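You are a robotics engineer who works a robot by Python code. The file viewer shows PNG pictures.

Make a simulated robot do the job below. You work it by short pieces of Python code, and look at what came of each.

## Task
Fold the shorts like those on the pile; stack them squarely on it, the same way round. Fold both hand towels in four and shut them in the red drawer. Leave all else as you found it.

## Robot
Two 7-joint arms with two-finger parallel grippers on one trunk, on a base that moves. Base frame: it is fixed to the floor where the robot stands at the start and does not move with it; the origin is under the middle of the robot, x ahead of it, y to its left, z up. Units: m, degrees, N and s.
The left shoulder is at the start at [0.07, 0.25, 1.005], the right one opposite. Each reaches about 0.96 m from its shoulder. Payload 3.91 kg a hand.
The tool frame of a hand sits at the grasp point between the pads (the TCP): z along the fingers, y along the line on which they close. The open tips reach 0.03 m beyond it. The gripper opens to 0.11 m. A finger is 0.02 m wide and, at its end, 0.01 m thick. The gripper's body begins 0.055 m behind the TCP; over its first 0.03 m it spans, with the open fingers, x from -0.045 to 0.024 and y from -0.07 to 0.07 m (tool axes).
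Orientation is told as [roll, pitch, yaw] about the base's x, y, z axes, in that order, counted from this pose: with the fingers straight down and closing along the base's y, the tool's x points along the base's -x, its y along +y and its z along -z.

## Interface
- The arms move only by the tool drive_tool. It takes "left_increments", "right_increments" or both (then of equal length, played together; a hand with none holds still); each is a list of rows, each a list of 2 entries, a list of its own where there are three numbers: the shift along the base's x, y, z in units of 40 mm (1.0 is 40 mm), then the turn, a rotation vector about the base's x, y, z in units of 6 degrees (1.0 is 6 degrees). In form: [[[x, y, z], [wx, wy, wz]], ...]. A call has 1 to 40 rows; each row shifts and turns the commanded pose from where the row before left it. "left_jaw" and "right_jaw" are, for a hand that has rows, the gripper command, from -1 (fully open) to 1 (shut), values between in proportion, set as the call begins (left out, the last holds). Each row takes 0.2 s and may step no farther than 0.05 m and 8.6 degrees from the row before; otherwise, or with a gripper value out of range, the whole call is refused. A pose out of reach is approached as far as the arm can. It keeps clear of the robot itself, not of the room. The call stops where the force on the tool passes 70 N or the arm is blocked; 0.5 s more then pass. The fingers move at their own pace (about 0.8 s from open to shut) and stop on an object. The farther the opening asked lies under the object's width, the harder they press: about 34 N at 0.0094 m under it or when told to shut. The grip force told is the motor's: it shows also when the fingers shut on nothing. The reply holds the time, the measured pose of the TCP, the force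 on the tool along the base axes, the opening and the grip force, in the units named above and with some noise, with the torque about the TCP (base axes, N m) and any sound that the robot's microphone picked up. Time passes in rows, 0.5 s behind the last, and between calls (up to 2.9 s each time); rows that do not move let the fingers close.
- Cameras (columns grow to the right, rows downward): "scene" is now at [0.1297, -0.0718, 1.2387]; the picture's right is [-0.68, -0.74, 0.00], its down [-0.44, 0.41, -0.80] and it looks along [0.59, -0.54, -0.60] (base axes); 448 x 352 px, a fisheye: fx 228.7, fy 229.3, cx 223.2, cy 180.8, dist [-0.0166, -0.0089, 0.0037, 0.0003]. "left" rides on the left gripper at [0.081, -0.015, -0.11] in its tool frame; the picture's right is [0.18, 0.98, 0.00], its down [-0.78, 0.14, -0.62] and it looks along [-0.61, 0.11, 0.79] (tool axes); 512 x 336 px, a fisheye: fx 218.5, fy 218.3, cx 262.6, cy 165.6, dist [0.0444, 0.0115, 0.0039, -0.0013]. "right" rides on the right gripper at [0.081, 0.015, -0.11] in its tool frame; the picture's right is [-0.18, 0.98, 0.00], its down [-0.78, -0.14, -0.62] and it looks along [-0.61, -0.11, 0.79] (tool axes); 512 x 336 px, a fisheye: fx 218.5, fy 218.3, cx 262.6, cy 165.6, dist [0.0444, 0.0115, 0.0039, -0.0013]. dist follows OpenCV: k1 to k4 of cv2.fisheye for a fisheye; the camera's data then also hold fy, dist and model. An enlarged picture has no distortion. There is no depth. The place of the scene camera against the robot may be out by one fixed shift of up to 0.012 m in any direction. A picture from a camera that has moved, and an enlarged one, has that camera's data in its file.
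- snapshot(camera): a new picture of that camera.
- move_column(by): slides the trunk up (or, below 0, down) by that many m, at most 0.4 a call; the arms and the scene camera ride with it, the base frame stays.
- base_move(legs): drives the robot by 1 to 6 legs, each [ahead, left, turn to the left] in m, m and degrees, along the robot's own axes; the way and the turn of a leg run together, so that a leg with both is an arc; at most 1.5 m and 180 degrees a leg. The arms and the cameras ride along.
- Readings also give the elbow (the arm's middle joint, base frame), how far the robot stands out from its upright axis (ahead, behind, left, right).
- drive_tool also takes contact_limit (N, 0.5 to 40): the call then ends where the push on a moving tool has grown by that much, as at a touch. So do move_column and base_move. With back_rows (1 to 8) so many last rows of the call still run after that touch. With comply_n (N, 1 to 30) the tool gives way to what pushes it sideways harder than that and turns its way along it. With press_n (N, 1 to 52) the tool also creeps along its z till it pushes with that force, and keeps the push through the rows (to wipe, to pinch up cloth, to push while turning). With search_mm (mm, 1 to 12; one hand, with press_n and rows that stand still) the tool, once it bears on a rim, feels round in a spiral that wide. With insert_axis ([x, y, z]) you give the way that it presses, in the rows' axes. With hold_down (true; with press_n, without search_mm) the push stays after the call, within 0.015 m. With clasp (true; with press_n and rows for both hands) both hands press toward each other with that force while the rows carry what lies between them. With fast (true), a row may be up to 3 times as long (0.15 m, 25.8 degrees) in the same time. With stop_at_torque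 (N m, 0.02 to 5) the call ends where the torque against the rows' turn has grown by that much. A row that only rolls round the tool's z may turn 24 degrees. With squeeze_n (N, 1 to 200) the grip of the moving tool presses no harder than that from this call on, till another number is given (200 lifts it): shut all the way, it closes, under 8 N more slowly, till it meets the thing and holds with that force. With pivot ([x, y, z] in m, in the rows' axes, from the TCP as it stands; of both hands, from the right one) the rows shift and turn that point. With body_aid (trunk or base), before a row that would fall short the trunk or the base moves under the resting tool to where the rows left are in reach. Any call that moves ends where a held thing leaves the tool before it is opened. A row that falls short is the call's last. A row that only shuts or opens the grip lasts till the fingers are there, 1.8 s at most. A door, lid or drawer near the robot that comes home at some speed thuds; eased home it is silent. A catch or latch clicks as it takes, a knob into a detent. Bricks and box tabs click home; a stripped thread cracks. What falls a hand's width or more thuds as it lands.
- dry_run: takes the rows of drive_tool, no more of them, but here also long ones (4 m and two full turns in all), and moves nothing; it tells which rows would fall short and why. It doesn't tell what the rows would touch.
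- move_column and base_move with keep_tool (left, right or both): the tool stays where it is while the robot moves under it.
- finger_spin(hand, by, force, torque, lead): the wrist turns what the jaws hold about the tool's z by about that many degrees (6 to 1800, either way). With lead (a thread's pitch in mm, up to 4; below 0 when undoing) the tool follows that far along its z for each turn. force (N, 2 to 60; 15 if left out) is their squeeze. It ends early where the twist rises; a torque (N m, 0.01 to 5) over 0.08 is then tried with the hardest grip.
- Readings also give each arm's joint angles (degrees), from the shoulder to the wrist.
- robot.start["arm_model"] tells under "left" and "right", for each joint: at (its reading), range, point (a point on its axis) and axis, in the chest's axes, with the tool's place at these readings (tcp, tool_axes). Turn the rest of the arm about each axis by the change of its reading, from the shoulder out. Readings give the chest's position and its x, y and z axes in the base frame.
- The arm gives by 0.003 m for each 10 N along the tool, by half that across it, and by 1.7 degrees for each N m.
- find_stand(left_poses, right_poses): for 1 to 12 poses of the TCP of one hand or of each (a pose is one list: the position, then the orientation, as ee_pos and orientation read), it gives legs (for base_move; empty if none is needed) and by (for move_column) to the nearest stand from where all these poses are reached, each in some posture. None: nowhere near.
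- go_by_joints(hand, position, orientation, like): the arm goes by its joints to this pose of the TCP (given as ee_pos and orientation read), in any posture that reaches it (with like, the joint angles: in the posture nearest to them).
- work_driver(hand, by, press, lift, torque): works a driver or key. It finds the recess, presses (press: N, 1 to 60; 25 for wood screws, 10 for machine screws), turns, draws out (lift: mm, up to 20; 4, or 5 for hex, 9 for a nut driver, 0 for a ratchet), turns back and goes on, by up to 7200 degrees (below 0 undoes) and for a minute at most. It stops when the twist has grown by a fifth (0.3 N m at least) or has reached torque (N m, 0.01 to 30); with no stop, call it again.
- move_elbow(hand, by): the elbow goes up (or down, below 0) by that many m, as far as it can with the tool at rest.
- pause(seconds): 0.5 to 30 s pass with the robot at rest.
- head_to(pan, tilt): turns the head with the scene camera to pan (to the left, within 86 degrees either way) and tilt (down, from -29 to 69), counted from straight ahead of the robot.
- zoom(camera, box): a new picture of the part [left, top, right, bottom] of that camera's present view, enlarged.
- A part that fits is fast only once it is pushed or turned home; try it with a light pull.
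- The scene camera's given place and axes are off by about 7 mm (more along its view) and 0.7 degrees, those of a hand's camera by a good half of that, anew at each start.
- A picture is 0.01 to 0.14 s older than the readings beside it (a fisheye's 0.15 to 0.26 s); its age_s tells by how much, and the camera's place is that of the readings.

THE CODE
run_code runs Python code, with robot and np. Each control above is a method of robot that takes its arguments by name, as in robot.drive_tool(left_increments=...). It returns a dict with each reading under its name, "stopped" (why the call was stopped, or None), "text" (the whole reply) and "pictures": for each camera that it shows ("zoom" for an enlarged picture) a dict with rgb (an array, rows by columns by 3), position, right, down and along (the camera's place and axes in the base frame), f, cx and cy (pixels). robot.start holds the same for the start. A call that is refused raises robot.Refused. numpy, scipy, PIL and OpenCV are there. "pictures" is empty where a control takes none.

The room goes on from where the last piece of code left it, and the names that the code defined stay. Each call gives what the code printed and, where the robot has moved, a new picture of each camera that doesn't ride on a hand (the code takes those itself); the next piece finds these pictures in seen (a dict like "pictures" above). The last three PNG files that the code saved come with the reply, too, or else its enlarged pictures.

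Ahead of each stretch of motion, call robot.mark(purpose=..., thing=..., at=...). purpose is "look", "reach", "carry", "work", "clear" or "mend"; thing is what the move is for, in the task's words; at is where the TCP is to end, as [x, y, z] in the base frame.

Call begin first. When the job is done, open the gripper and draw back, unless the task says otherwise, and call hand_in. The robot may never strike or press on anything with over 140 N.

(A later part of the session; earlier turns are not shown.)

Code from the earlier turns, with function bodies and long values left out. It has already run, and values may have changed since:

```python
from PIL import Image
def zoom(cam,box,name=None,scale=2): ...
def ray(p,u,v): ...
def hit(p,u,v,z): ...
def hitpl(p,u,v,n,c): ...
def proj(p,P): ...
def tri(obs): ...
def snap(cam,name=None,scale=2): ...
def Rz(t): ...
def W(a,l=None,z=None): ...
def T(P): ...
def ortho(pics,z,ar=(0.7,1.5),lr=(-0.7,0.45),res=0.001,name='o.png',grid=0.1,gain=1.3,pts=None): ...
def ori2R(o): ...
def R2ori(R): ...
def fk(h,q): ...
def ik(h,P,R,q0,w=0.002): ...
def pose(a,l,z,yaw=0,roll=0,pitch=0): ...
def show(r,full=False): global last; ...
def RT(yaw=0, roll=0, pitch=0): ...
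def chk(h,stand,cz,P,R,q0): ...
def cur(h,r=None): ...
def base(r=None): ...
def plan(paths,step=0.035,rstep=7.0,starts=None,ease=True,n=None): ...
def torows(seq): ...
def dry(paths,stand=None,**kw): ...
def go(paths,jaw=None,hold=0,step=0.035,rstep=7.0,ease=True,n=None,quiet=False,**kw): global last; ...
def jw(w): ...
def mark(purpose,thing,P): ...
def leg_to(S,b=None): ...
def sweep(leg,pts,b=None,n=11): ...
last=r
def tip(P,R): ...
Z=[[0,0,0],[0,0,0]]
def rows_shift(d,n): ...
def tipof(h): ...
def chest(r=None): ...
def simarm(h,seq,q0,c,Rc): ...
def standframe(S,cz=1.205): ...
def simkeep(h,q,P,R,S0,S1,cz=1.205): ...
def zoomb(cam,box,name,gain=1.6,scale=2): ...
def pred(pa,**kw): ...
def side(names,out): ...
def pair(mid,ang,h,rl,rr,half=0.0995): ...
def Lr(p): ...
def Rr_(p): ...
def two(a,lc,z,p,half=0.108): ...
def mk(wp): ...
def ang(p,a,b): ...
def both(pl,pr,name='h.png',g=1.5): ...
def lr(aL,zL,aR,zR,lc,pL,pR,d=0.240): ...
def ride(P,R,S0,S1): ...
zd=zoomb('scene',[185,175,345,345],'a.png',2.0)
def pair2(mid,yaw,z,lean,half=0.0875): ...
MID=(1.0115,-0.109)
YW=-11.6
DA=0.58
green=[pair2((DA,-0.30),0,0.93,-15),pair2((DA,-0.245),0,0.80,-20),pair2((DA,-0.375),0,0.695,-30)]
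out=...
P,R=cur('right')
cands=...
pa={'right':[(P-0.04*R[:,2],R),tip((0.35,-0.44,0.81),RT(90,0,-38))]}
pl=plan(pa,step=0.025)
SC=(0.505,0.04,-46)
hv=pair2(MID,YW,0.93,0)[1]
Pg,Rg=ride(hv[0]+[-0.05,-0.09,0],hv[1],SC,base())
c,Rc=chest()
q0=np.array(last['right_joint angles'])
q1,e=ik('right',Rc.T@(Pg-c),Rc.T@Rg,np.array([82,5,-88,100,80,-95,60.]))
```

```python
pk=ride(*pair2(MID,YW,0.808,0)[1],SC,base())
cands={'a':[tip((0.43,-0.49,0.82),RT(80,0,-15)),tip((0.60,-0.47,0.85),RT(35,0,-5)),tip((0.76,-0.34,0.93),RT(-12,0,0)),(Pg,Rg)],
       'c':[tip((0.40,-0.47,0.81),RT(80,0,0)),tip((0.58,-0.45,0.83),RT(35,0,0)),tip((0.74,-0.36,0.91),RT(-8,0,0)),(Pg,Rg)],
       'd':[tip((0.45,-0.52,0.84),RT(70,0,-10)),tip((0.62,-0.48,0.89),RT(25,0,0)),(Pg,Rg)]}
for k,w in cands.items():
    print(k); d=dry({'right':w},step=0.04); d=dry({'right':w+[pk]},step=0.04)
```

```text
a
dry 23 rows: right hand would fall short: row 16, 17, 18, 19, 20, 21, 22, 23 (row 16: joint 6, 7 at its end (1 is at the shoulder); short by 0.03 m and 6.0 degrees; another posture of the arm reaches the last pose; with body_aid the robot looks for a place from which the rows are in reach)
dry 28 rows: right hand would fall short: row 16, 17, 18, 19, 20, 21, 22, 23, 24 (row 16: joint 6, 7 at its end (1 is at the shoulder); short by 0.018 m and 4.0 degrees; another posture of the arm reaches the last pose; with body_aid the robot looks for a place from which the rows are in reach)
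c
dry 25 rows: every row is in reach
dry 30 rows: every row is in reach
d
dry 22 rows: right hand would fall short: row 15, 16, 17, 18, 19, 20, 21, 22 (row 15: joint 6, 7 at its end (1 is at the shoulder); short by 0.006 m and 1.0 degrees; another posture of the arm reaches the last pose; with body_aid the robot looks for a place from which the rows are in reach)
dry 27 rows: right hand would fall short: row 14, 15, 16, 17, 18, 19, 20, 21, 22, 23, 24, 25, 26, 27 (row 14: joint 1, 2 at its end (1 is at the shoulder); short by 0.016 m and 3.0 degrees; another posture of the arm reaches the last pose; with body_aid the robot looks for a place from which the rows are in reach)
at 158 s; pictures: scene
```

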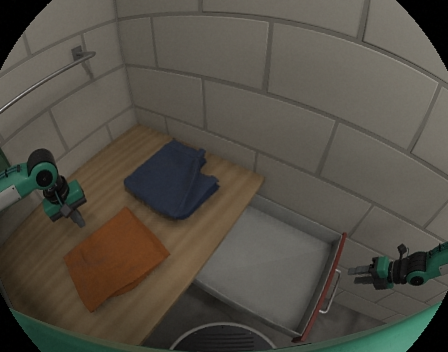

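```python
def pair2(mid,yaw,z,lean,half=0.0875,pl=0):
    u=np.array([np.cos(np.radians(yaw)),np.sin(np.radians(yaw)),0]); m=np.array([mid[0],mid[1],z]); Y=Rz(np.radians(yaw))
    return tip(m+half*u,Y@RT(180,-lean,pl)),tip(m-half*u,Y@RT(0,-lean))
PgL,RgL=ride(*pair2(MID,YW,0.93,0)[0],SC,base()); print(PgL,R2ori(RgL))
P0=cur('left')[0]; yE=R2ori(RgL)[2]-360
wl=[(P0+(PgL-P0)*s,RT(-19+(yE+19)*s)) for s in (0.2,0.5,0.8,1.0)]
pa={'left':wl,'right':cands['c']}
d=dry(pa,step=0.04,rstep=8)
if 'every row' in d['text']:
    mark('reach','the orange hand towel',pair2(MID,YW,0.808,0)[1][0])
    r=go(pa,step=0.04,rstep=8,jaw={'left':jw(0.07),'right':jw(0.07)})
    if not r['stopped'] and np.linalg.norm(cur('right')[0]-Pg)<0.01:
        r=show(robot.base_move(legs=[leg_to(SC)]))
pl29=snap('left'); pr29=snap('right'); both(pl29,pr29)
```

```text
[ 1.0483 -0.2408  0.96  ] [  0.   0. 157.]
dry 27 rows: every row is in reach
t 163.9 stopped None
left T [ 1.0496 -0.2411  0.959 ] oriT [  0.1  -0.2 157. ] F [-0.2  0.2  0.2] w 0.0702 g 0.1 elb [1.149 0.111 1.22 ] q [94.6, 59.0, -104.3, 111.4, 88.4, -79.3, -93.5]
right T [ 0.8217 -0.2498  0.9593] oriT [ -0.1   0.  -23. ] F [ 0.   0.2 -0.2] w 0.0698 g 0.0 elb [ 0.534 -0.48   1.103] q [74.7, 3.5, -84.4, 104.9, 76.0, -98.2, 65.4]
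base [0.5008 0.0394] -57.4 chest z 1.2066 out [0.62, 0.29, 0.66, 0.32]
["left joints allow a turn about the tool's z of: [70.0, -260.0]", "right joints allow a turn about the tool's z of: [110.0, -230.0]"]
t 165.4 stopped None
left T [ 1.0996 -0.1263  0.9586] oriT [  0.2  -0.2 168.5] F [0.1 0.1 0. ] w 0.0702 g 0.1 elb [1.127 0.238 1.22 ] q [94.5, 59.0, -104.3, 111.4, 88.4, -79.3, -93.4]
right T [ 0.8781 -0.1798  0.9588] oriT [ -0.2   0.1 -11.5] F [ 0.2  0.2 -0.2] w 0.0698 g 0.0 elb [ 0.641 -0.463  1.103] q [74.7, 3.4, -84.5, 104.8, 76.0, -98.3, 65.3]
base [0.5058 0.0428] -45.9 chest z 1.2066 out [0.62, 0.29, 0.66, 0.32]
at 165 s; pictures: scene, h.png
```

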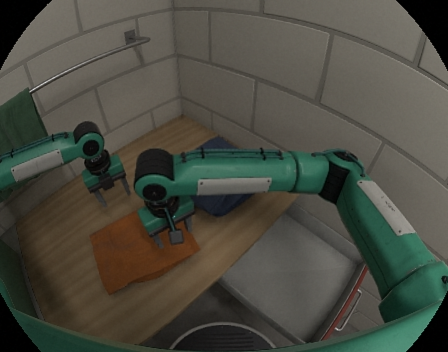

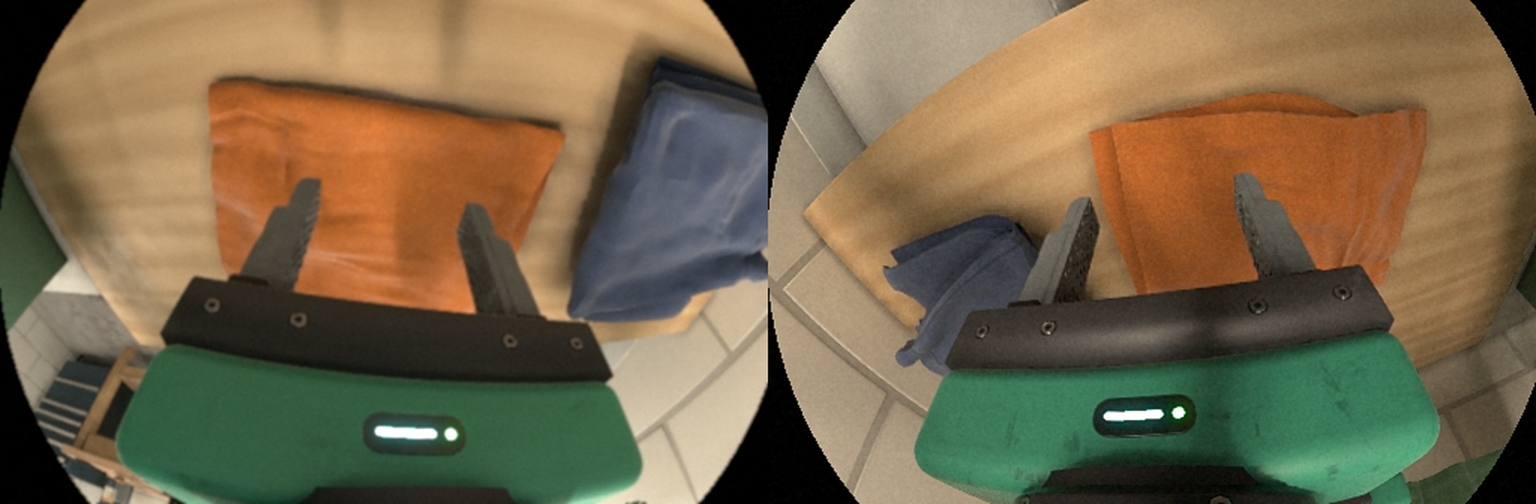

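```python
FLc=T(hit(pl29,209/1.5,82/1.5,0.808)); FRc=T(hit(pl29,565/1.5,131/1.5,0.808))
NR1=T(hit(pr29,(1090-768)/1.5,131/1.5,0.804)); NR2=T(hit(pr29,(1110-768)/1.5,127/1.5,0.808)); NLc=T(hit(pr29,(1426-768)/1.5,111/1.5,0.808)); NM=T(hit(pr29,(1275-768)/1.5,114/1.5,0.808))
print(FLc,FRc,NR1,NR2,NLc,NM)
fm=(FLc+FRc)/2; nm=(NLc+NR2)/2+np.array([0,-0.006,0]); u=(fm-nm); u[2]=0; Ln=np.linalg.norm(u); u/=Ln
YW=float(np.degrees(np.arctan2(u[1],u[0]))); pF=fm-0.03*u; pN=nm+0.028*u; MID=((pF+pN)/2)[:2]; HALF=np.linalg.norm((pF-pN)[:2])/2; print(YW,MID,HALF,Ln)
pa=mk([pair2(MID,YW,0.86,0,HALF),pair2(MID,YW,0.817,0,HALF)])
d=dry(pa)
if 'every row' in d['text']:
    r=go(pa,step=0.03,quiet=True)
    r=show(robot.drive_tool(left_increments=[Z]*7,right_increments=[Z]*7,press_n=8))
    print(tipof('left'),tipof('right'))
    if min(r['left_ft_force'][2],r['right_ft_force'][2])>5:
        mark('work','the orange hand towel',cur('right')[0])
        r=show(robot.drive_tool(left_increments=[Z]*6,right_increments=[Z]*6,left_jaw=1,right_jaw=1,press_n=8,squeeze_n=30))
pl30=snap('left'); pr30=snap('right'); both(pl30,pr30)
```

```text
[1.1528 0.0236 0.808 ] [ 1.1021 -0.2765  0.808 ] [ 0.8556 -0.2363  0.804 ] [ 0.8584 -0.2182  0.808 ] [0.9306 0.0611 0.808 ] [ 0.8951 -0.088   0.808 ]
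-10.196129438229256 [ 1.01   -0.1053] 0.0893406574249335 0.236681314849867
dry 6 rows: every row is in reach
t 168.8 stopped None
left T [ 1.0975 -0.122   0.8384] oriT [  0.    0.1 169.8] F [0.3 1.2 7.6] w 0.0702 g 0.1 elb [1.129 0.218 1.174] q [83.8, 55.9, -109.3, 106.5, 78.8, -67.7, -90.8]
right T [ 0.9216 -0.0898  0.8394] oriT [ -0.3  -0.2 -10. ] F [ 0.8 -0.1  7.2] w 0.0698 g 0.1 elb [ 0.685 -0.376  1.044] q [65.6, -9.8, -94.7, 88.8, 65.5, -89.3, 64.0]
base [0.5058 0.0428] -46.0 chest z 1.2066 out [0.61, 0.29, 0.65, 0.32]
["left joints allow a turn about the tool's z of: [80.0, -260.0]", "right joints allow a turn about the tool's z of: [120.0, -240.0]"]
[ 1.0976 -0.122   0.8084] [ 0.9216 -0.0899  0.8094]
t 171.8 stopped None
left T [ 1.0974 -0.1225  0.8381] oriT [  0.2  -0.1 169.9] F [-0.5 -1.4  8.7] w 0.0101 g 26.1 elb [1.129 0.219 1.174] q [83.6, 56.0, -109.1, 106.4, 79.0, -67.5, -91.0]
right T [ 0.9218 -0.0893  0.8398] oriT [  0.1  -0.3 -10.1] F [1.9 1.6 8.8] w 0.0101 g 25.1 elb [ 0.684 -0.377  1.043] q [65.4, -9.7, -94.5, 88.9, 65.5, -89.2, 64.0]
base [0.5058 0.0428] -46.0 chest z 1.2066 out [0.61, 0.29, 0.65, 0.32]
["left joints allow a turn about the tool's z of: [80.0, -260.0]", "right joints allow a turn about the tool's z of: [120.0, -240.0]"]
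at 172 s; pictures: scene, h.png
```

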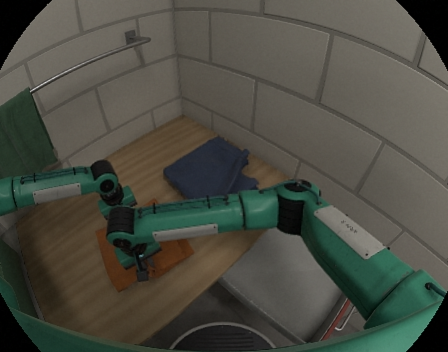

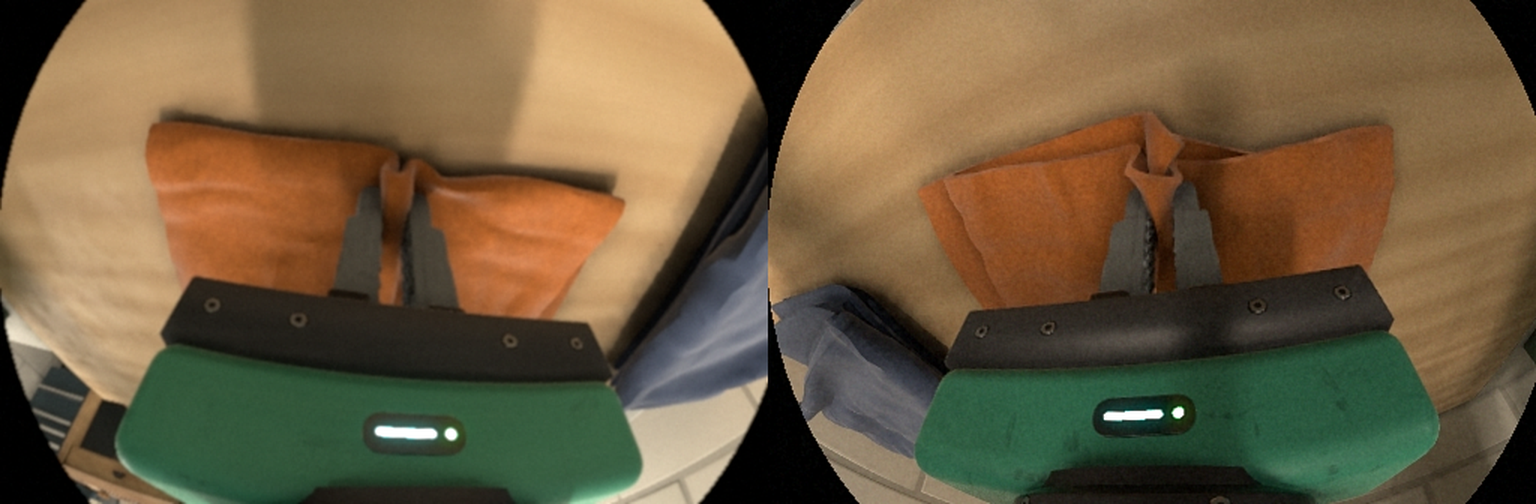

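```python
SD=(0.50,0.10,-70)
wp=[pair2(MID,YW,0.89,0,HALF),pair2(MID+[-0.01,-0.005],YW+3,0.96,0,HALF),pair2((0.93,-0.17),5,1.02,0,HALF)]
pa=mk(wp); d=dry(pa); print([ride(x[0],x[1],base(),SD)[0] for x in wp[-1]])
if 'every row' in d['text']:
    mark('carry','the orange hand towel',pair2((DA,-0.435),0,0.695,30)[1][0])
    r=go(pa,step=0.028,quiet=True)
    leg=leg_to(SD); sw=sweep(leg,[T(last['right_elbow'])]); print('elbow l min',sw[:,0,1].min())
    assert sw[:,0,1].min()>-0.56
    r=show(robot.base_move(legs=[leg]))
pl31=snap('left'); pr31=snap('right'); both(pl31,pr31); p31=snap('scene','s.png',3)
```

```text
dry 10 rows: every row is in reach
[array([ 0.8854, -0.296 ,  1.05  ]), array([ 0.7165, -0.2378,  1.05  ])]
elbow l min -0.4827111889337101
t 176.7 stopped None
left T [ 0.8851 -0.295   1.0475] oriT [ -0.4   0.2 160.8] F [-0.4 -0.  -0.3] w 0.0097 g 24.7 elb [ 1.13  -0.019  1.258] q [101.8, 51.8, -99.1, 118.1, 96.4, -87.2, -63.8]
right T [ 0.716  -0.2382  1.0471] oriT [ -0.    0.2 -18.9] F [ 0.4 -0.  -0.3] w 0.009 g 34.3 elb [ 0.407 -0.433  1.179] q [85.5, 5.7, -81.3, 112.1, 88.9, -99.5, 55.1]
base [0.498  0.0972] -69.8 chest z 1.2071 out [0.56, 0.29, 0.63, 0.34]
at 177 s; pictures: scene, h.png, s.png
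```

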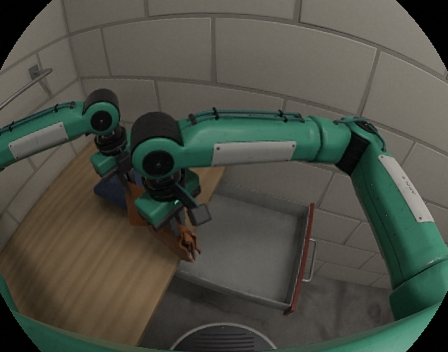

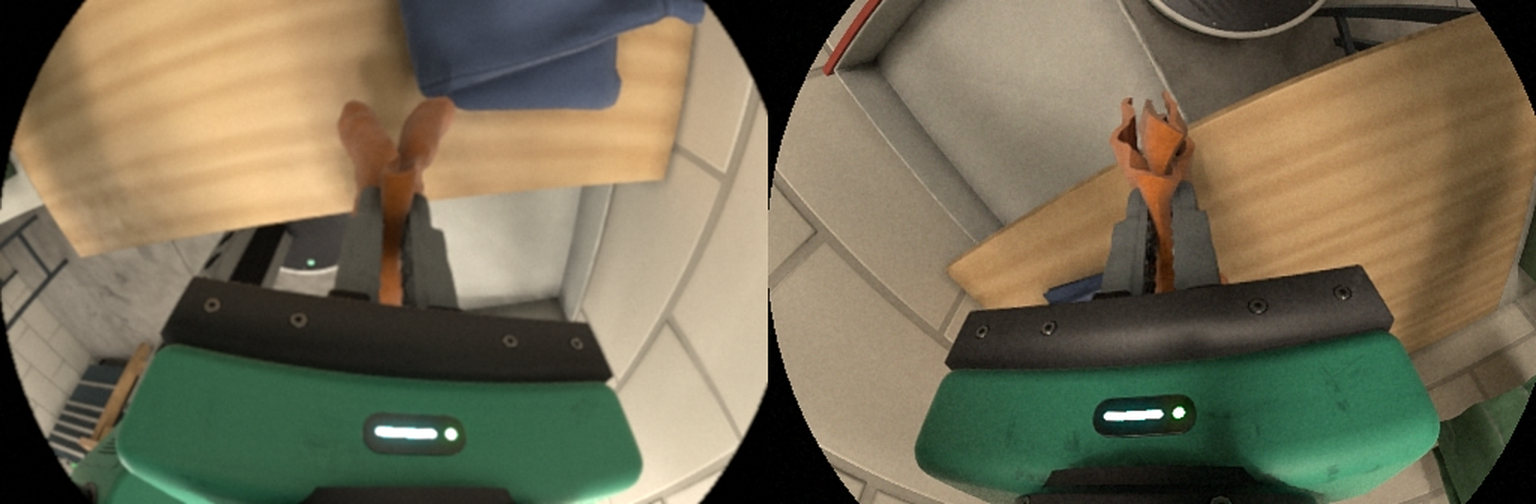

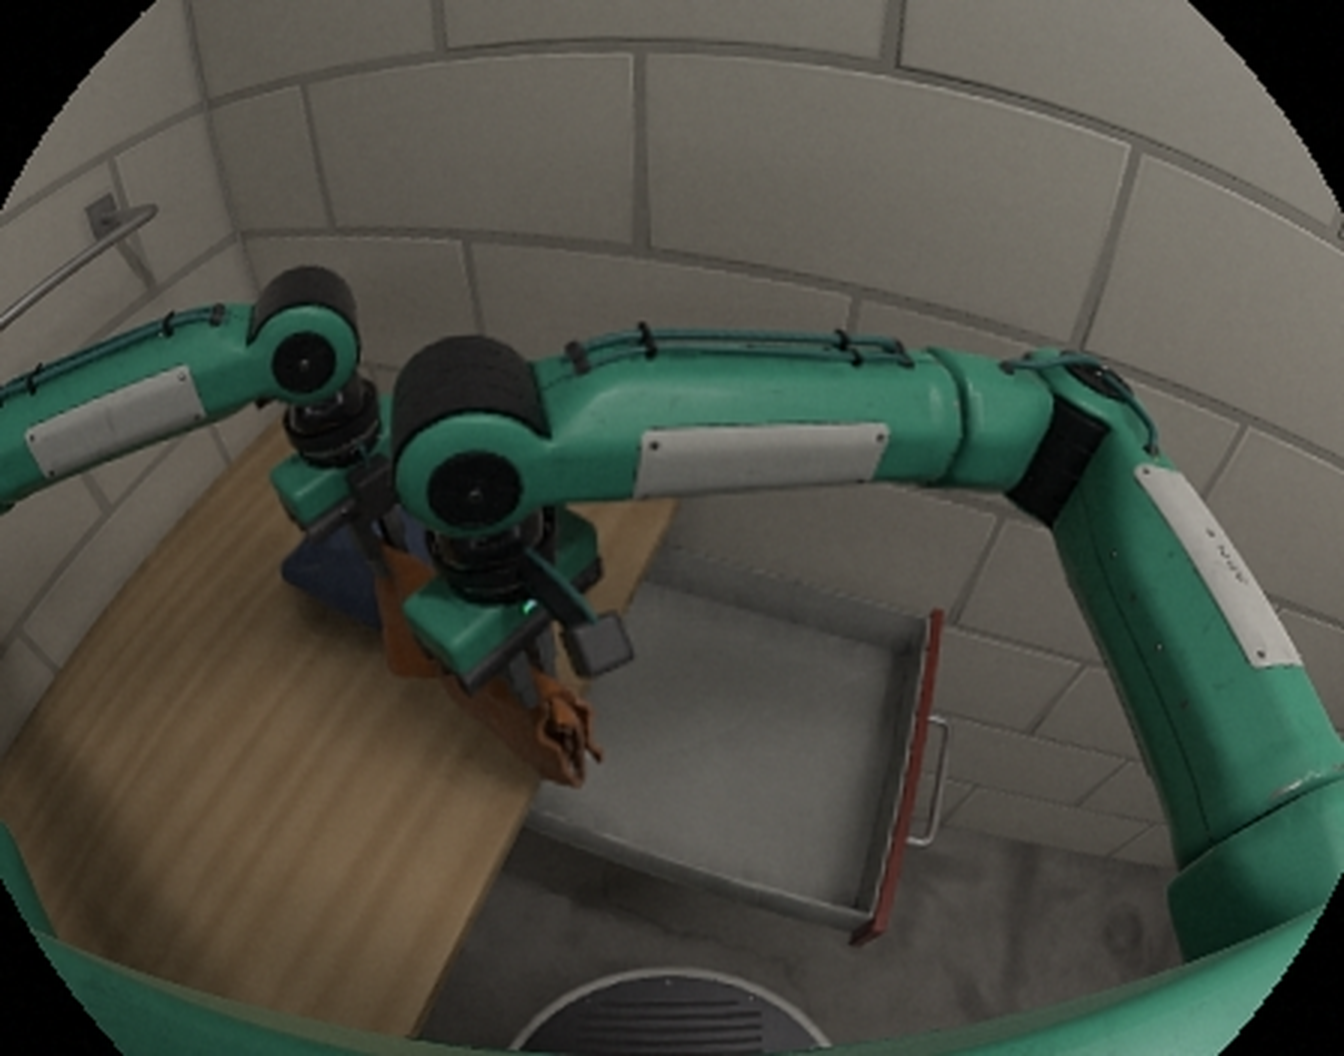

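```python
for n,o in dict(floor=[(pr31,(878-768)/1.5,66/1.5),(pl31,559/1.5,298/1.5),(p31,897/3,653/3)],floor2=[(pr31,(878-768)/1.5,66/1.5),(p31,897/3,653/3)],red=[(pr31,(829-768)/1.5,73/1.5),(p31,938/3,611/3)],tcorner=[(pr31,(948-768)/1.5,267/1.5),(pl31,663/1.5,179/1.5)]).items():
    X,e=tri(o); print(n,T(X),e)
print('rim R',T(hit(pr31,(900-768)/1.5,160/1.5,0.757)),'rim L',T(hit(pr31,(1140-768)/1.5,40/1.5,0.757)),'edge',T(hit(pl31,520/1.5,190/1.5,0.80)),T(hit(pr31,(1050-768)/1.5,205/1.5,0.80)))
DA=0.575; ZF=0.675
inn=[pair2((0.66,-0.36),-8,0.99,15,HALF,-4),pair2((DA,-0.49),0,0.90,35,HALF,-8),pair2((DA,-0.545),0,ZF+0.128,42,HALF,-8)]
lay=[pair2((DA,-0.505),0,ZF+0.092,40,HALF,-8),pair2((DA,-0.465),0,ZF+0.052,33,HALF,-8),pair2((DA,-0.43),0,ZF+0.022,27,HALF,-8)]
pred(mk(inn),step=0.045,ease=False); pred(mk(inn+lay),step=0.045,ease=False); d=dry(mk(inn+lay))
```

```text
floor [ 0.4269 -0.5793  0.7009] [0.0056, 0.0075, 0.0112]
floor2 [ 0.4384 -0.5468  0.7365] [0.0056, 0.0056]
red [ 0.4056 -0.5818  0.7902] [0.0044, 0.0044]
tcorner [ 0.7502 -0.6773  0.7895] [0.0004, 0.0004]
rim R [ 0.5678 -0.6193  0.757 ] rim L [ 0.6441 -0.2274  0.757 ] edge [ 0.7589 -0.437   0.8   ] [ 0.7531 -0.4265  0.8   ]
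left err 0.000 elbow min [ 0.936 -0.229  1.113] max [ 1.133 -0.022  1.258] end [ 0.936 -0.229  1.113] wrist end [ 0.642 -0.398  0.965] q [  78.    9. -111.   88.   30.  -61.   -8.]
right err 0.000 elbow min [ 0.13  -0.453  1.117] max [ 0.408 -0.415  1.191] end [ 0.147 -0.415  1.117] wrist end [ 0.486 -0.398  0.966] q [  74.   43. -109.  112.   23.  -77.   20.]
left err 0.000 elbow min [ 0.937 -0.23   1.063] max [ 1.133 -0.022  1.258] end [ 0.942 -0.209  1.063] wrist end [ 0.637 -0.33   0.891] q [  70.   11. -115.   92.   36.  -65.   -7.]
right err 0.000 elbow min [ 0.13  -0.453  1.059] max [ 0.408 -0.401  1.191] end [ 0.162 -0.401  1.059] wrist end [ 0.486 -0.33   0.893] q [  63.   40. -111.  112.   26.  -75.   25.]
dry 21 rows: every row is in reach
at 180 s; pictures: scene
```

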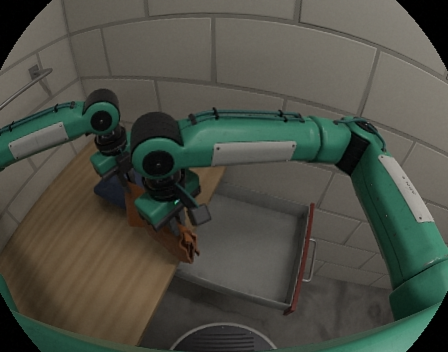

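```python
DA=0.568
inn=[pair2((0.66,-0.36),-8,0.99,15,HALF,-4),pair2((DA,-0.49),0,0.91,35,HALF,-9),pair2((DA,-0.54),0,0.83,42,HALF,-9)]
r=go(mk(inn),step=0.03)
pl32=snap('left','l.png'); pr32=snap('right','r.png'); p32=snap('scene','s.png',3)
```

```text
t 184.6 stopped None
left T [ 0.6541 -0.5206  0.8519] oriT [ 41.9   9.1 179.9] F [-0.3 -0.  -0.1] w 0.0097 g 24.9 elb [ 0.935 -0.233  1.139] q [81.2, 9.0, -111.6, 91.5, 32.8, -64.4, -7.4]
right T [ 0.4788 -0.5209  0.8527] oriT [-41.7   0.    0.1] F [ 0.3  0.1 -0.4] w 0.0086 g 33.5 elb [ 0.135 -0.415  1.135] q [77.1, 45.0, -109.4, 116.4, 25.5, -79.3, 19.2]
base [0.4981 0.0973] -69.8 chest z 1.2068 out [0.66, 0.29, 0.37, 0.6]
["left joints allow a turn about the tool's z of: [200.0, -240.0]", "right joints allow a turn about the tool's z of: [240.0, -220.0]"]
at 185 s; pictures: scene, l.png, r.png, s.png
```

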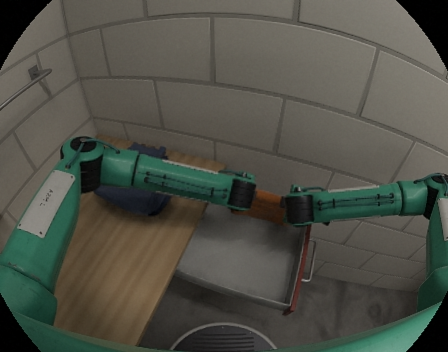

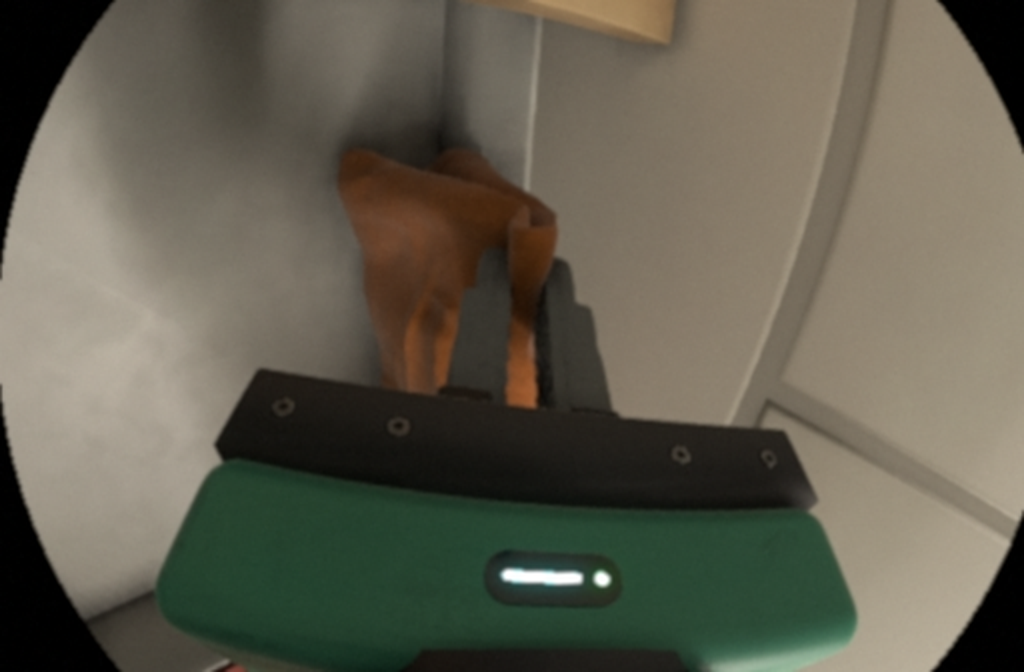

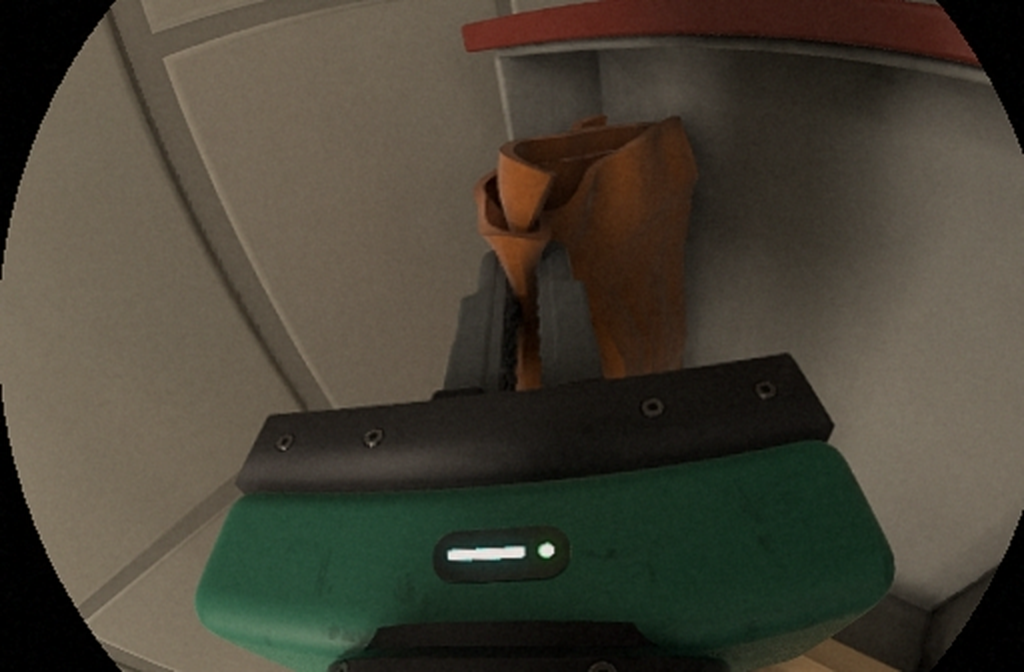

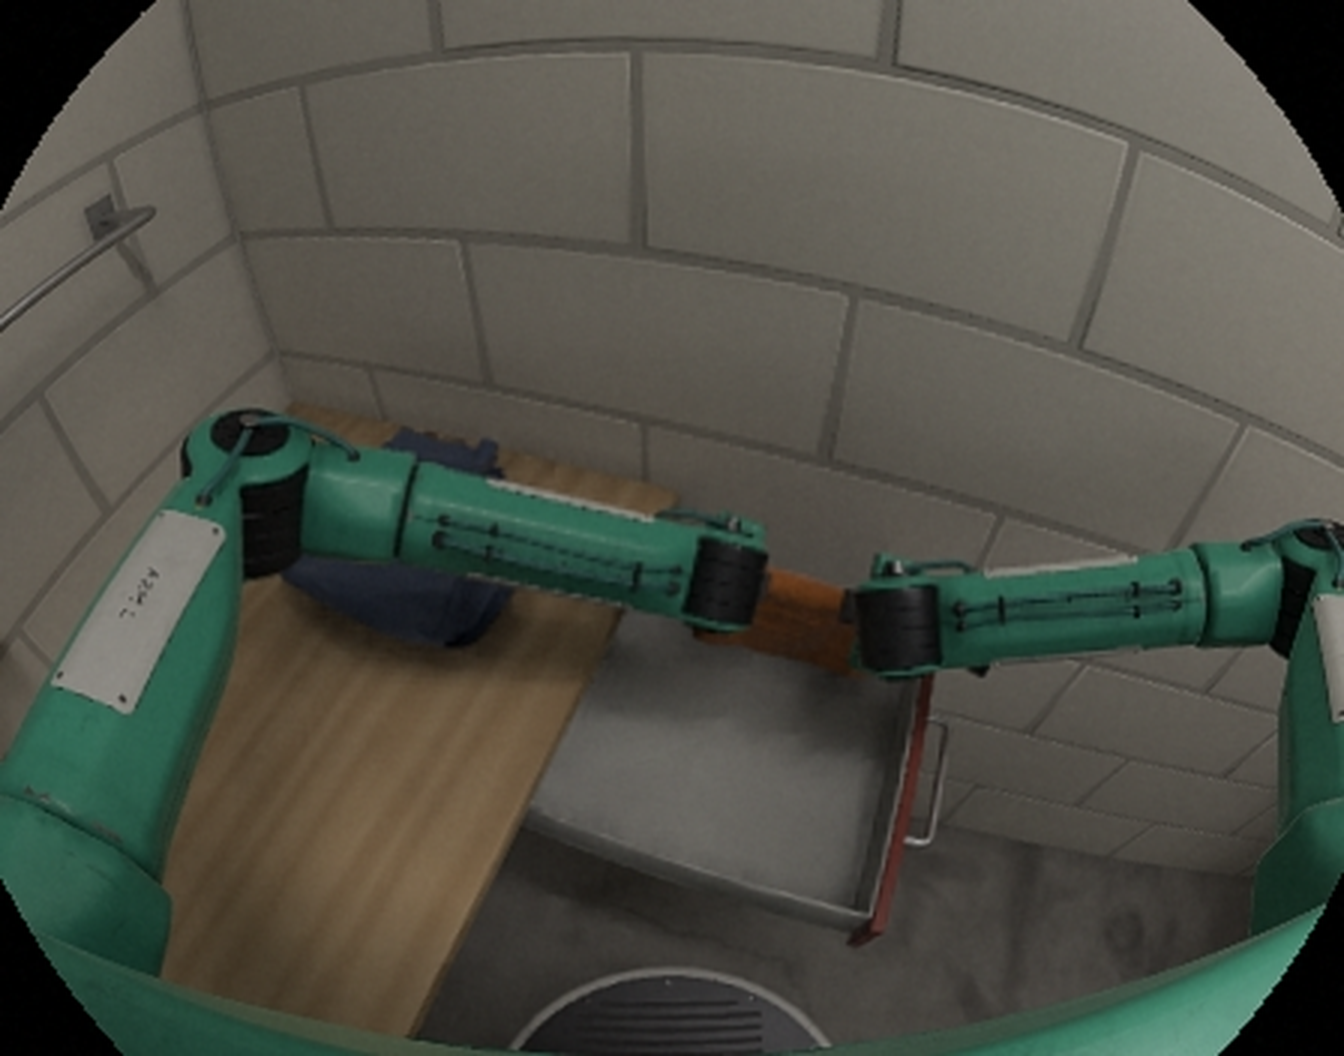

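```python
for n,o in dict(floor=[(pr32,599/2,52/2),(pr31,(878-768)/1.5,66/1.5)],floorb=[(pr32,599/2,52/2),(pl31,559/1.5,298/1.5)],floorc=[(pr32,599/2,52/2),(zd,630/2,277/2)][:1]+[(p31,897/3,653/3)],red=[(pr32,469/2,52/2),(pr31,(829-768)/1.5,73/1.5)],
    rim=[(pr32,497/2,58/2),(pr31,(838-768)/1.5,72/1.5)],lead=[(pr32,697/2,178/2),(p32,852/3,672/3)],leadL=[(pl32,343/2,155/2),(p32,697/3,640/3)]).items():
    X,e=tri(o); print(n,T(X),e)
nl=W(0,1,0)
for L_ in (-0.60,-0.61): print(L_,'floor line R',T(hitpl(pr32,603/2,110/2,nl,L_)),'rim R',T(hitpl(pr32,508/2,120/2,nl,L_)),'floor line L',T(hitpl(pl32,444/2,60/2,nl,L_)),'rim L',T(hitpl(pl32,535/2,100/2,nl,L_)))
print('table edge',T(hit(pl32,600/2,22/2,0.775)),T(pl32['position']),T(pr32['position']))
```

```text
floor [ 0.4147 -0.5933  0.688 ] [0.0012, 0.0012]
floorb [ 0.4141 -0.5915  0.6918] [0.0018, 0.0018]
floorc [ 0.4181 -0.6333  0.6168] [0.0047, 0.0047]
red [ 0.4004 -0.5966  0.7828] [0.0008, 0.0008]
rim [ 0.4059 -0.5924  0.7711] [0.0005, 0.0005]
lead [ 0.4833 -0.5257  0.6968] [0.0032, 0.0032]
leadL [ 0.6841 -0.5305  0.6664] [0.0064, 0.0064]
-0.6 floor line R [ 0.4528 -0.6     0.6792] rim R [ 0.4382 -0.6     0.7653] floor line L [ 0.7386 -0.6     0.682 ] rim L [ 0.7164 -0.6     0.768 ]
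-0.61 floor line R [ 0.4562 -0.61    0.6642] rim R [ 0.4407 -0.61    0.7556] floor line L [ 0.7396 -0.61    0.6664] rim L [ 0.7161 -0.61    0.7576]
table edge [ 0.7629 -0.6369  0.775 ] [ 0.7214 -0.4363  0.9372] [ 0.3975 -0.4363  0.9246]
at 185 s; pictures: none, as the robot has not moved
```

```python
ZF=0.688
lay=[pair2((DA,-0.563),0,0.828,44,HALF,-9),pair2((DA,-0.548),0,0.811,44,HALF,-9),pair2((DA,-0.51),0,0.792,41,HALF,-9),pair2((DA,-0.465),0,0.752,35,HALF,-9),pair2((DA,-0.42),0,ZF+0.024,29,HALF,-9)]
d=dry(mk(lay))
if 'every row' in d['text']:
    r=go(mk(lay),step=0.015)
pl33=snap('left'); pr33=snap('right'); zb=zoomb('left',[200,30,400,220],'b.png',2.0); zc=zoomb('right',[120,30,320,220],'c.png',2.4); p33=snap('scene','s.png',3)
```

```text
dry 7 rows: every row is in reach
t 189.0 stopped None
left T [ 0.6535 -0.4043  0.738 ] oriT [ 29.    8.8 180. ] F [-0.2 -0.2  0.2] w 0.0097 g 25.2 elb [ 0.941 -0.211  1.075] q [71.8, 10.9, -116.9, 96.9, 33.1, -68.1, -2.6]
right T [ 0.4795 -0.4048  0.7378] oriT [-29.2   0.1  -0.1] F [0.2 0.1 0. ] w 0.0086 g 34.3 elb [ 0.157 -0.403  1.063] q [64.4, 40.2, -112.8, 116.6, 23.6, -78.7, 27.6]
base [0.4981 0.0973] -69.8 chest z 1.2066 out [0.55, 0.29, 0.38, 0.57]
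["left joints allow a turn about the tool's z of: [190.0, -250.0]", "right joints allow a turn about the tool's z of: [240.0, -220.0]"]
at 189 s; pictures: scene, b.png, c.png, s.png
```

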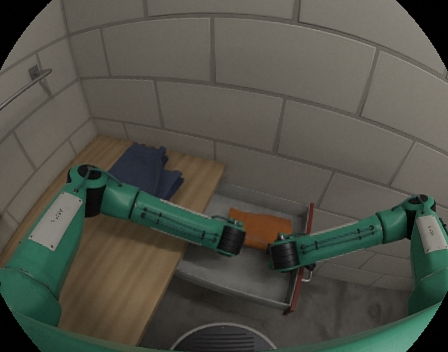

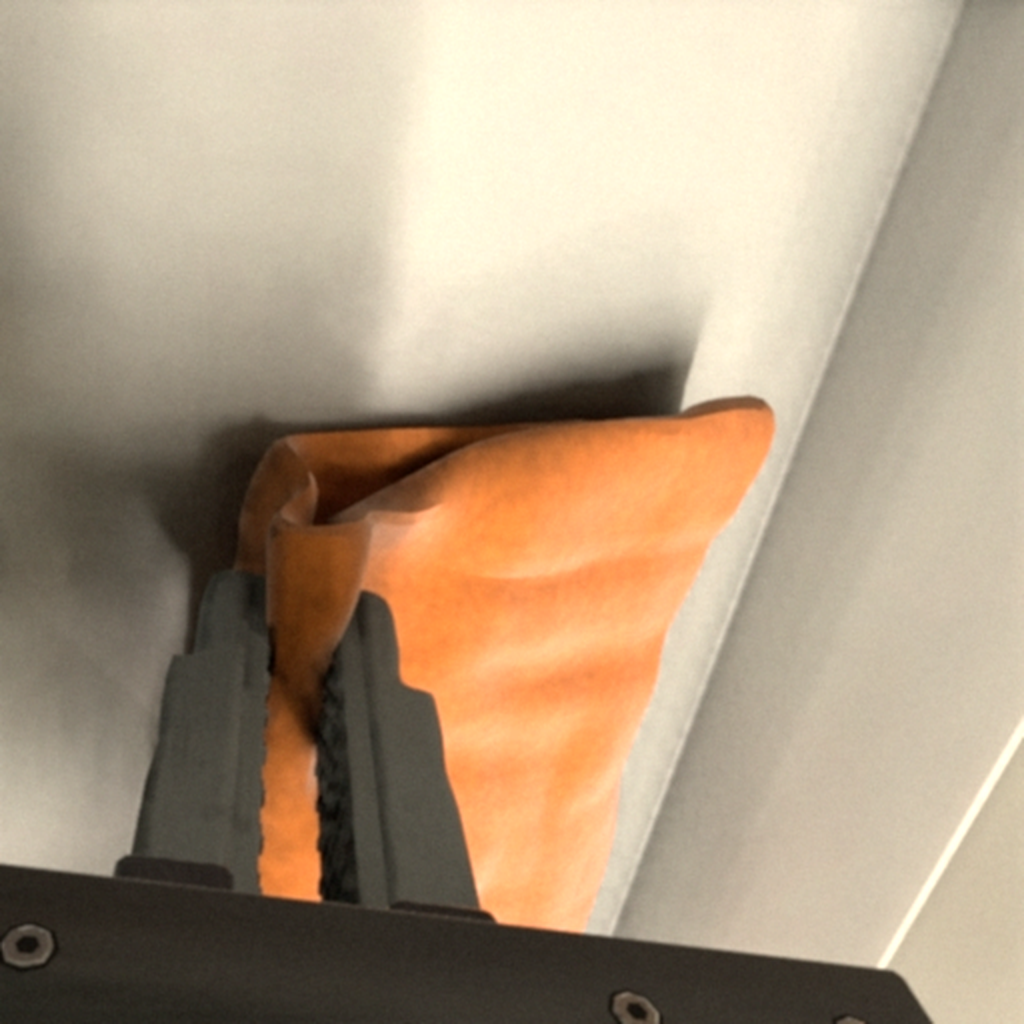

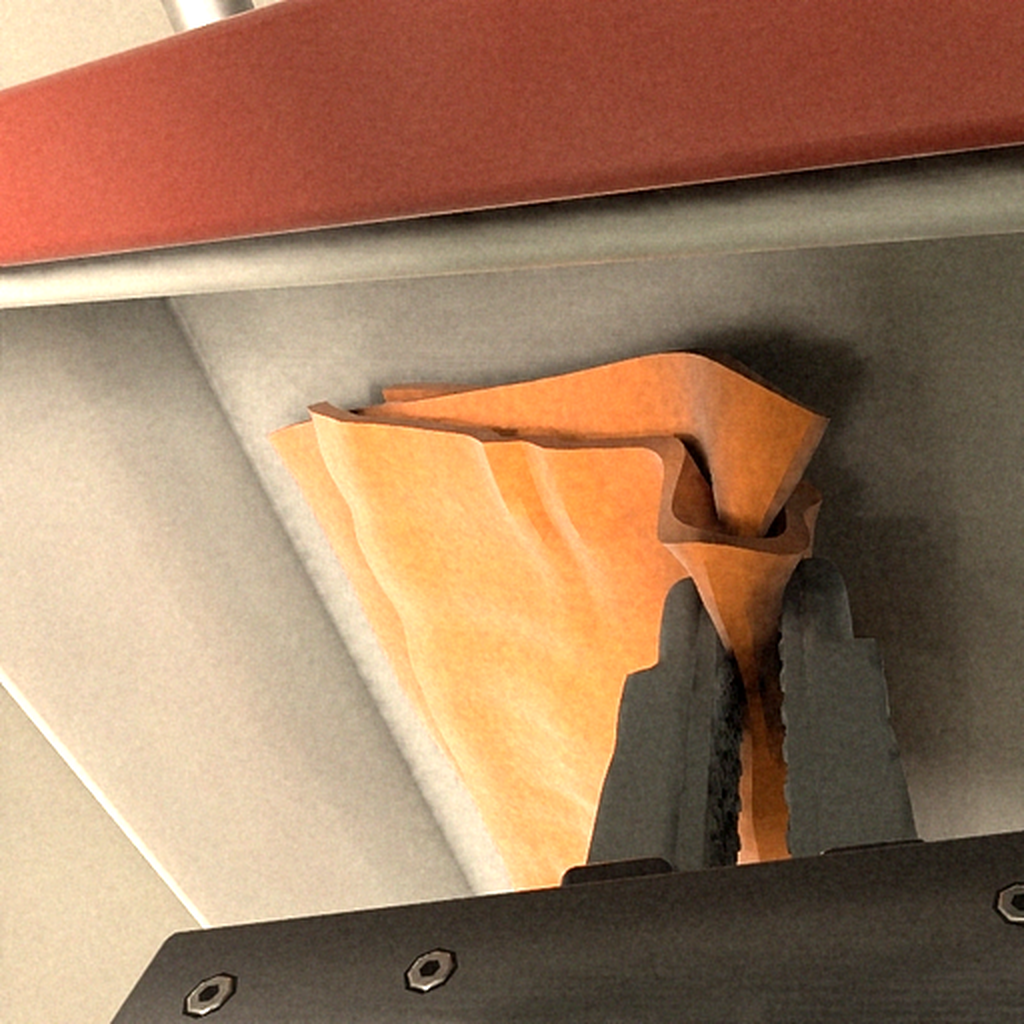

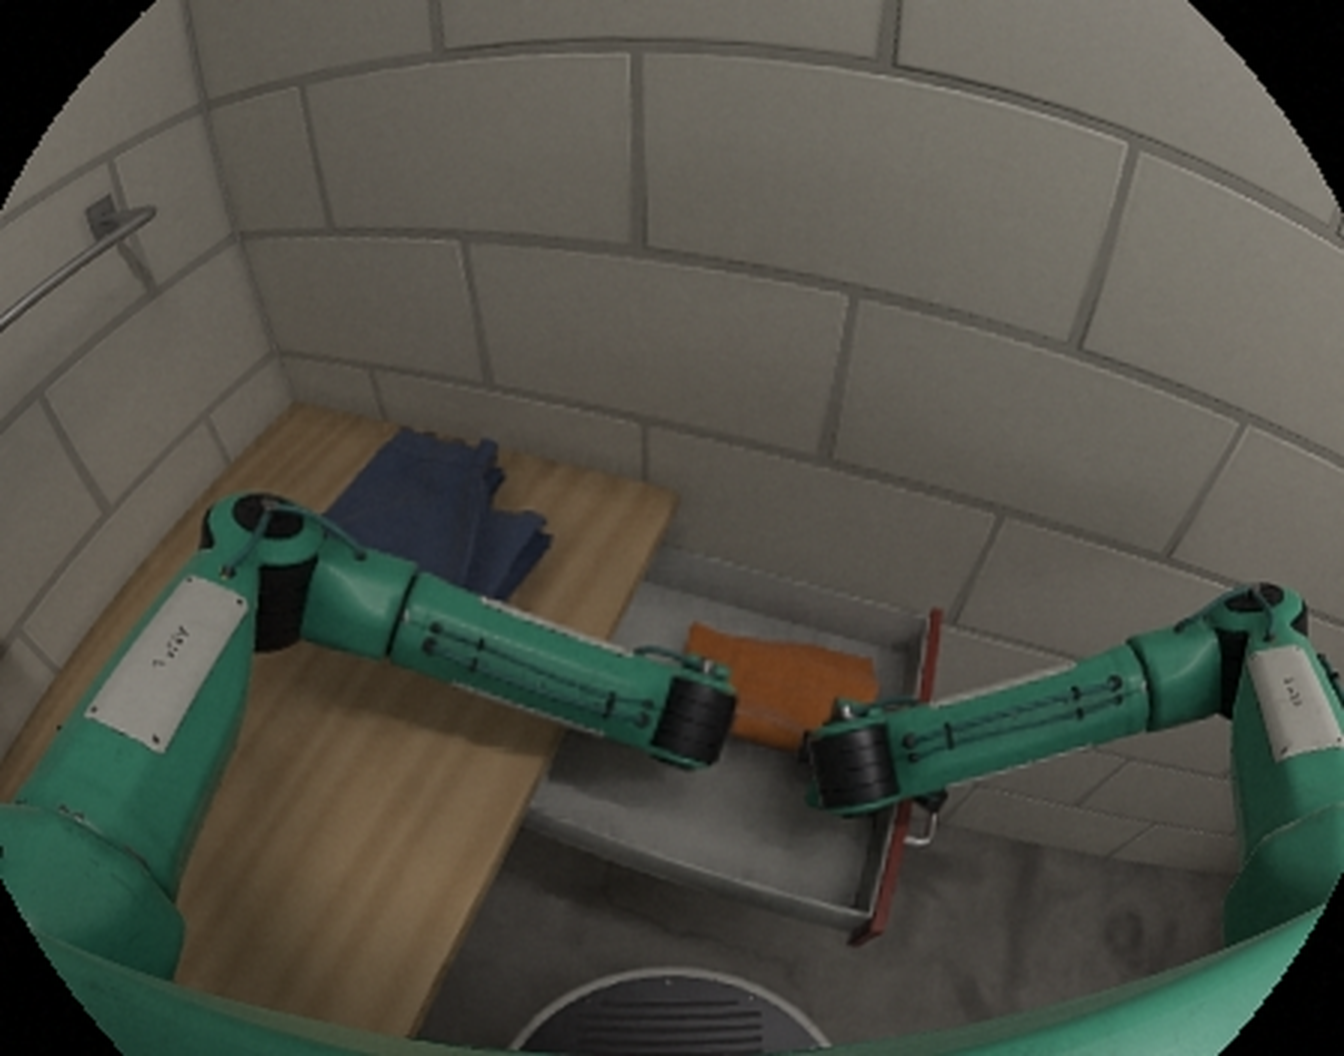

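```python
r=go(mk([pair2((DA,-0.408),0,0.706,29,HALF,-9)]),step=0.007,quiet=True)
wp=[pair2((DA,-0.398),0,0.722,29,HALF,-9),pair2((DA,-0.372),0,0.765,27,HALF,-8),pair2((0.59,-0.35),0,0.87,12,0.10,-4),pair2((0.68,-0.36),0,0.98,0,0.12,0)]
pa=mk(wp); d=dry(pa)
mark('clear','the orange hand towel',pa['right'][-1][0])
pl=plan(pa,step=0.028)
r=show(robot.drive_tool(left_increments=[Z]*2+torows(pl['left']),right_increments=[Z]*2+torows(pl['right']),left_jaw=jw(0.03),right_jaw=jw(0.03)))
pl34=snap('left'); pr34=snap('right'); both(pl34,pr34); p34=snap('scene'); zd2=zoomb('scene',[200,180,320,300],'a.png',2.0)
```

```text
dry 12 rows: every row is in reach
t 195.1 stopped None
left T [ 0.7997 -0.3602  1.0088] oriT [   0.3   -0.  -179.8] F [-0.1  0.1 -0.1] w 0.0296 g 0.1 elb [ 1.08  -0.117  1.234] q [95.0, 36.3, -97.1, 109.8, 92.0, -84.5, -36.8]
right T [ 0.5605 -0.3602  1.0103] oriT [-0.  -0.3  0.2] F [ 0.1  0.4 -0.2] w 0.0296 g 0.2 elb [ 0.198 -0.442  1.188] q [86.4, 36.1, -86.9, 122.6, 87.8, -92.0, 16.4]
base [0.4981 0.0973] -69.8 chest z 1.2074 out [0.59, 0.29, 0.54, 0.54]
["left joints allow a turn about the tool's z of: [130.0, -210.0]", "right joints allow a turn about the tool's z of: [150.0, -180.0]"]
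at 195 s; pictures: scene, h.png, a.png
```

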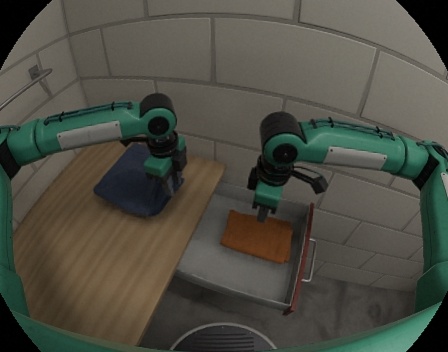

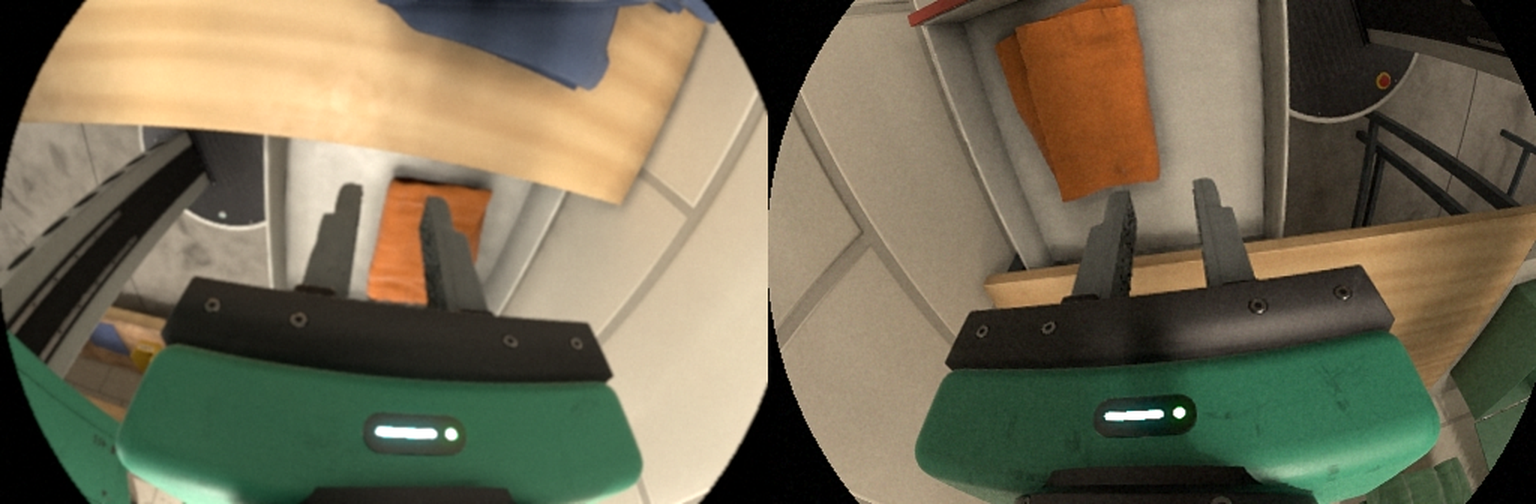

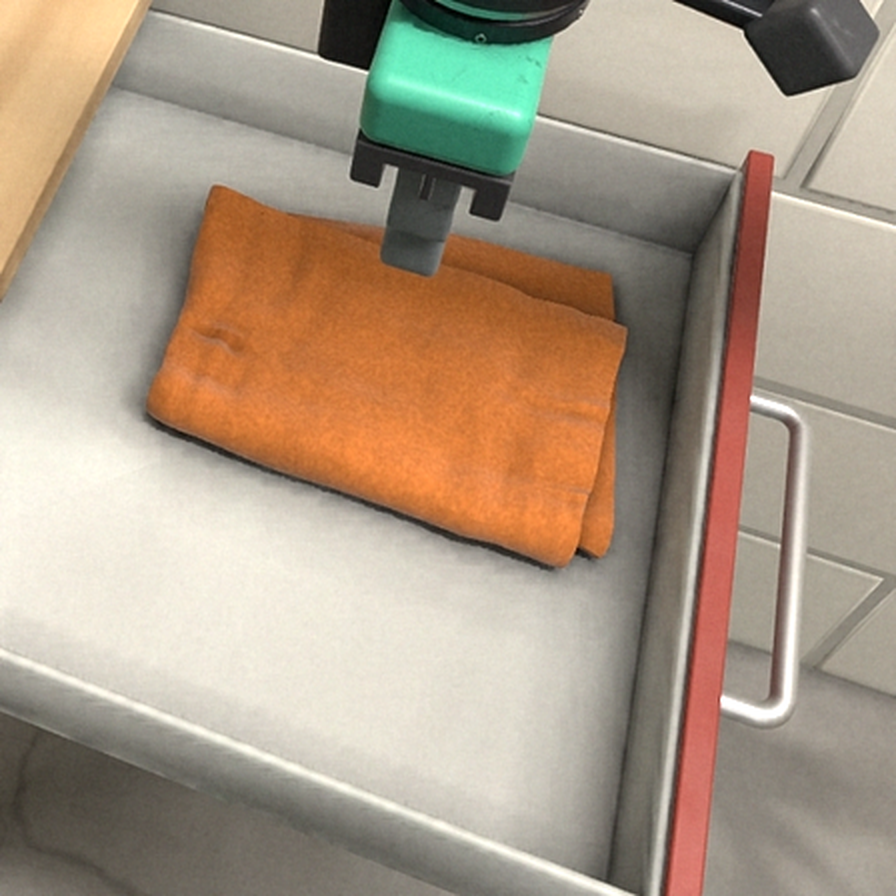

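```python
ortho([pr34],0.70,name='o1.png',ar=(0.38,0.8),lr=(-0.65,-0.18),res=0.001,gain=2.0,grid=0.05)
ortho([zd2],0.70,name='o2.png',ar=(0.38,0.8),lr=(-0.65,-0.18),res=0.001,gain=2.0,grid=0.05); side(['o1.png','o2.png'],'o.png')
SA=(0.505,0.10,-25); leg=leg_to(SA); sw=sweep(leg,[T(last['right_elbow']),tipof('right'),tipof('left'),T(last['left_elbow'])]); print(sw[-1].round(3),sw[:,0,1].min())
mark('reach','the green hand towel',(1.31,0.0,1.275))
r=show(robot.base_move(legs=[leg]))
p35=snap('scene','s.png',3); zg2=zoomb('scene',[70,15,200,150],'a.png',2.2)
Image.open('o.png').save('o.png')
```

```text
[[ 0.671 -0.494  1.188]
 [ 0.872 -0.181  0.98 ]
 [ 1.042 -0.012  0.979]
 [ 1.068  0.358  1.234]] -0.5182675790460127
t 197.6 stopped None
left T [ 1.0416 -0.017   1.0091] oriT [   0.3    0.  -135.4] F [-0.2 -0.2  0. ] w 0.0296 g 0.0 elb [1.073 0.353 1.234] q [95.0, 36.3, -97.1, 109.8, 91.9, -84.5, -36.7]
right T [ 0.8704 -0.1839  1.0106] oriT [ 0.  -0.3 44.5] F [-0.3  0.2 -0.2] w 0.0296 g 0.1 elb [ 0.669 -0.496  1.188] q [86.4, 36.1, -86.9, 122.6, 87.8, -92.0, 16.4]
base [0.5056 0.1039] -25.7 chest z 1.2072 out [0.59, 0.29, 0.54, 0.54]
at 198 s; pictures: scene, s.png, a.png, o.png
```

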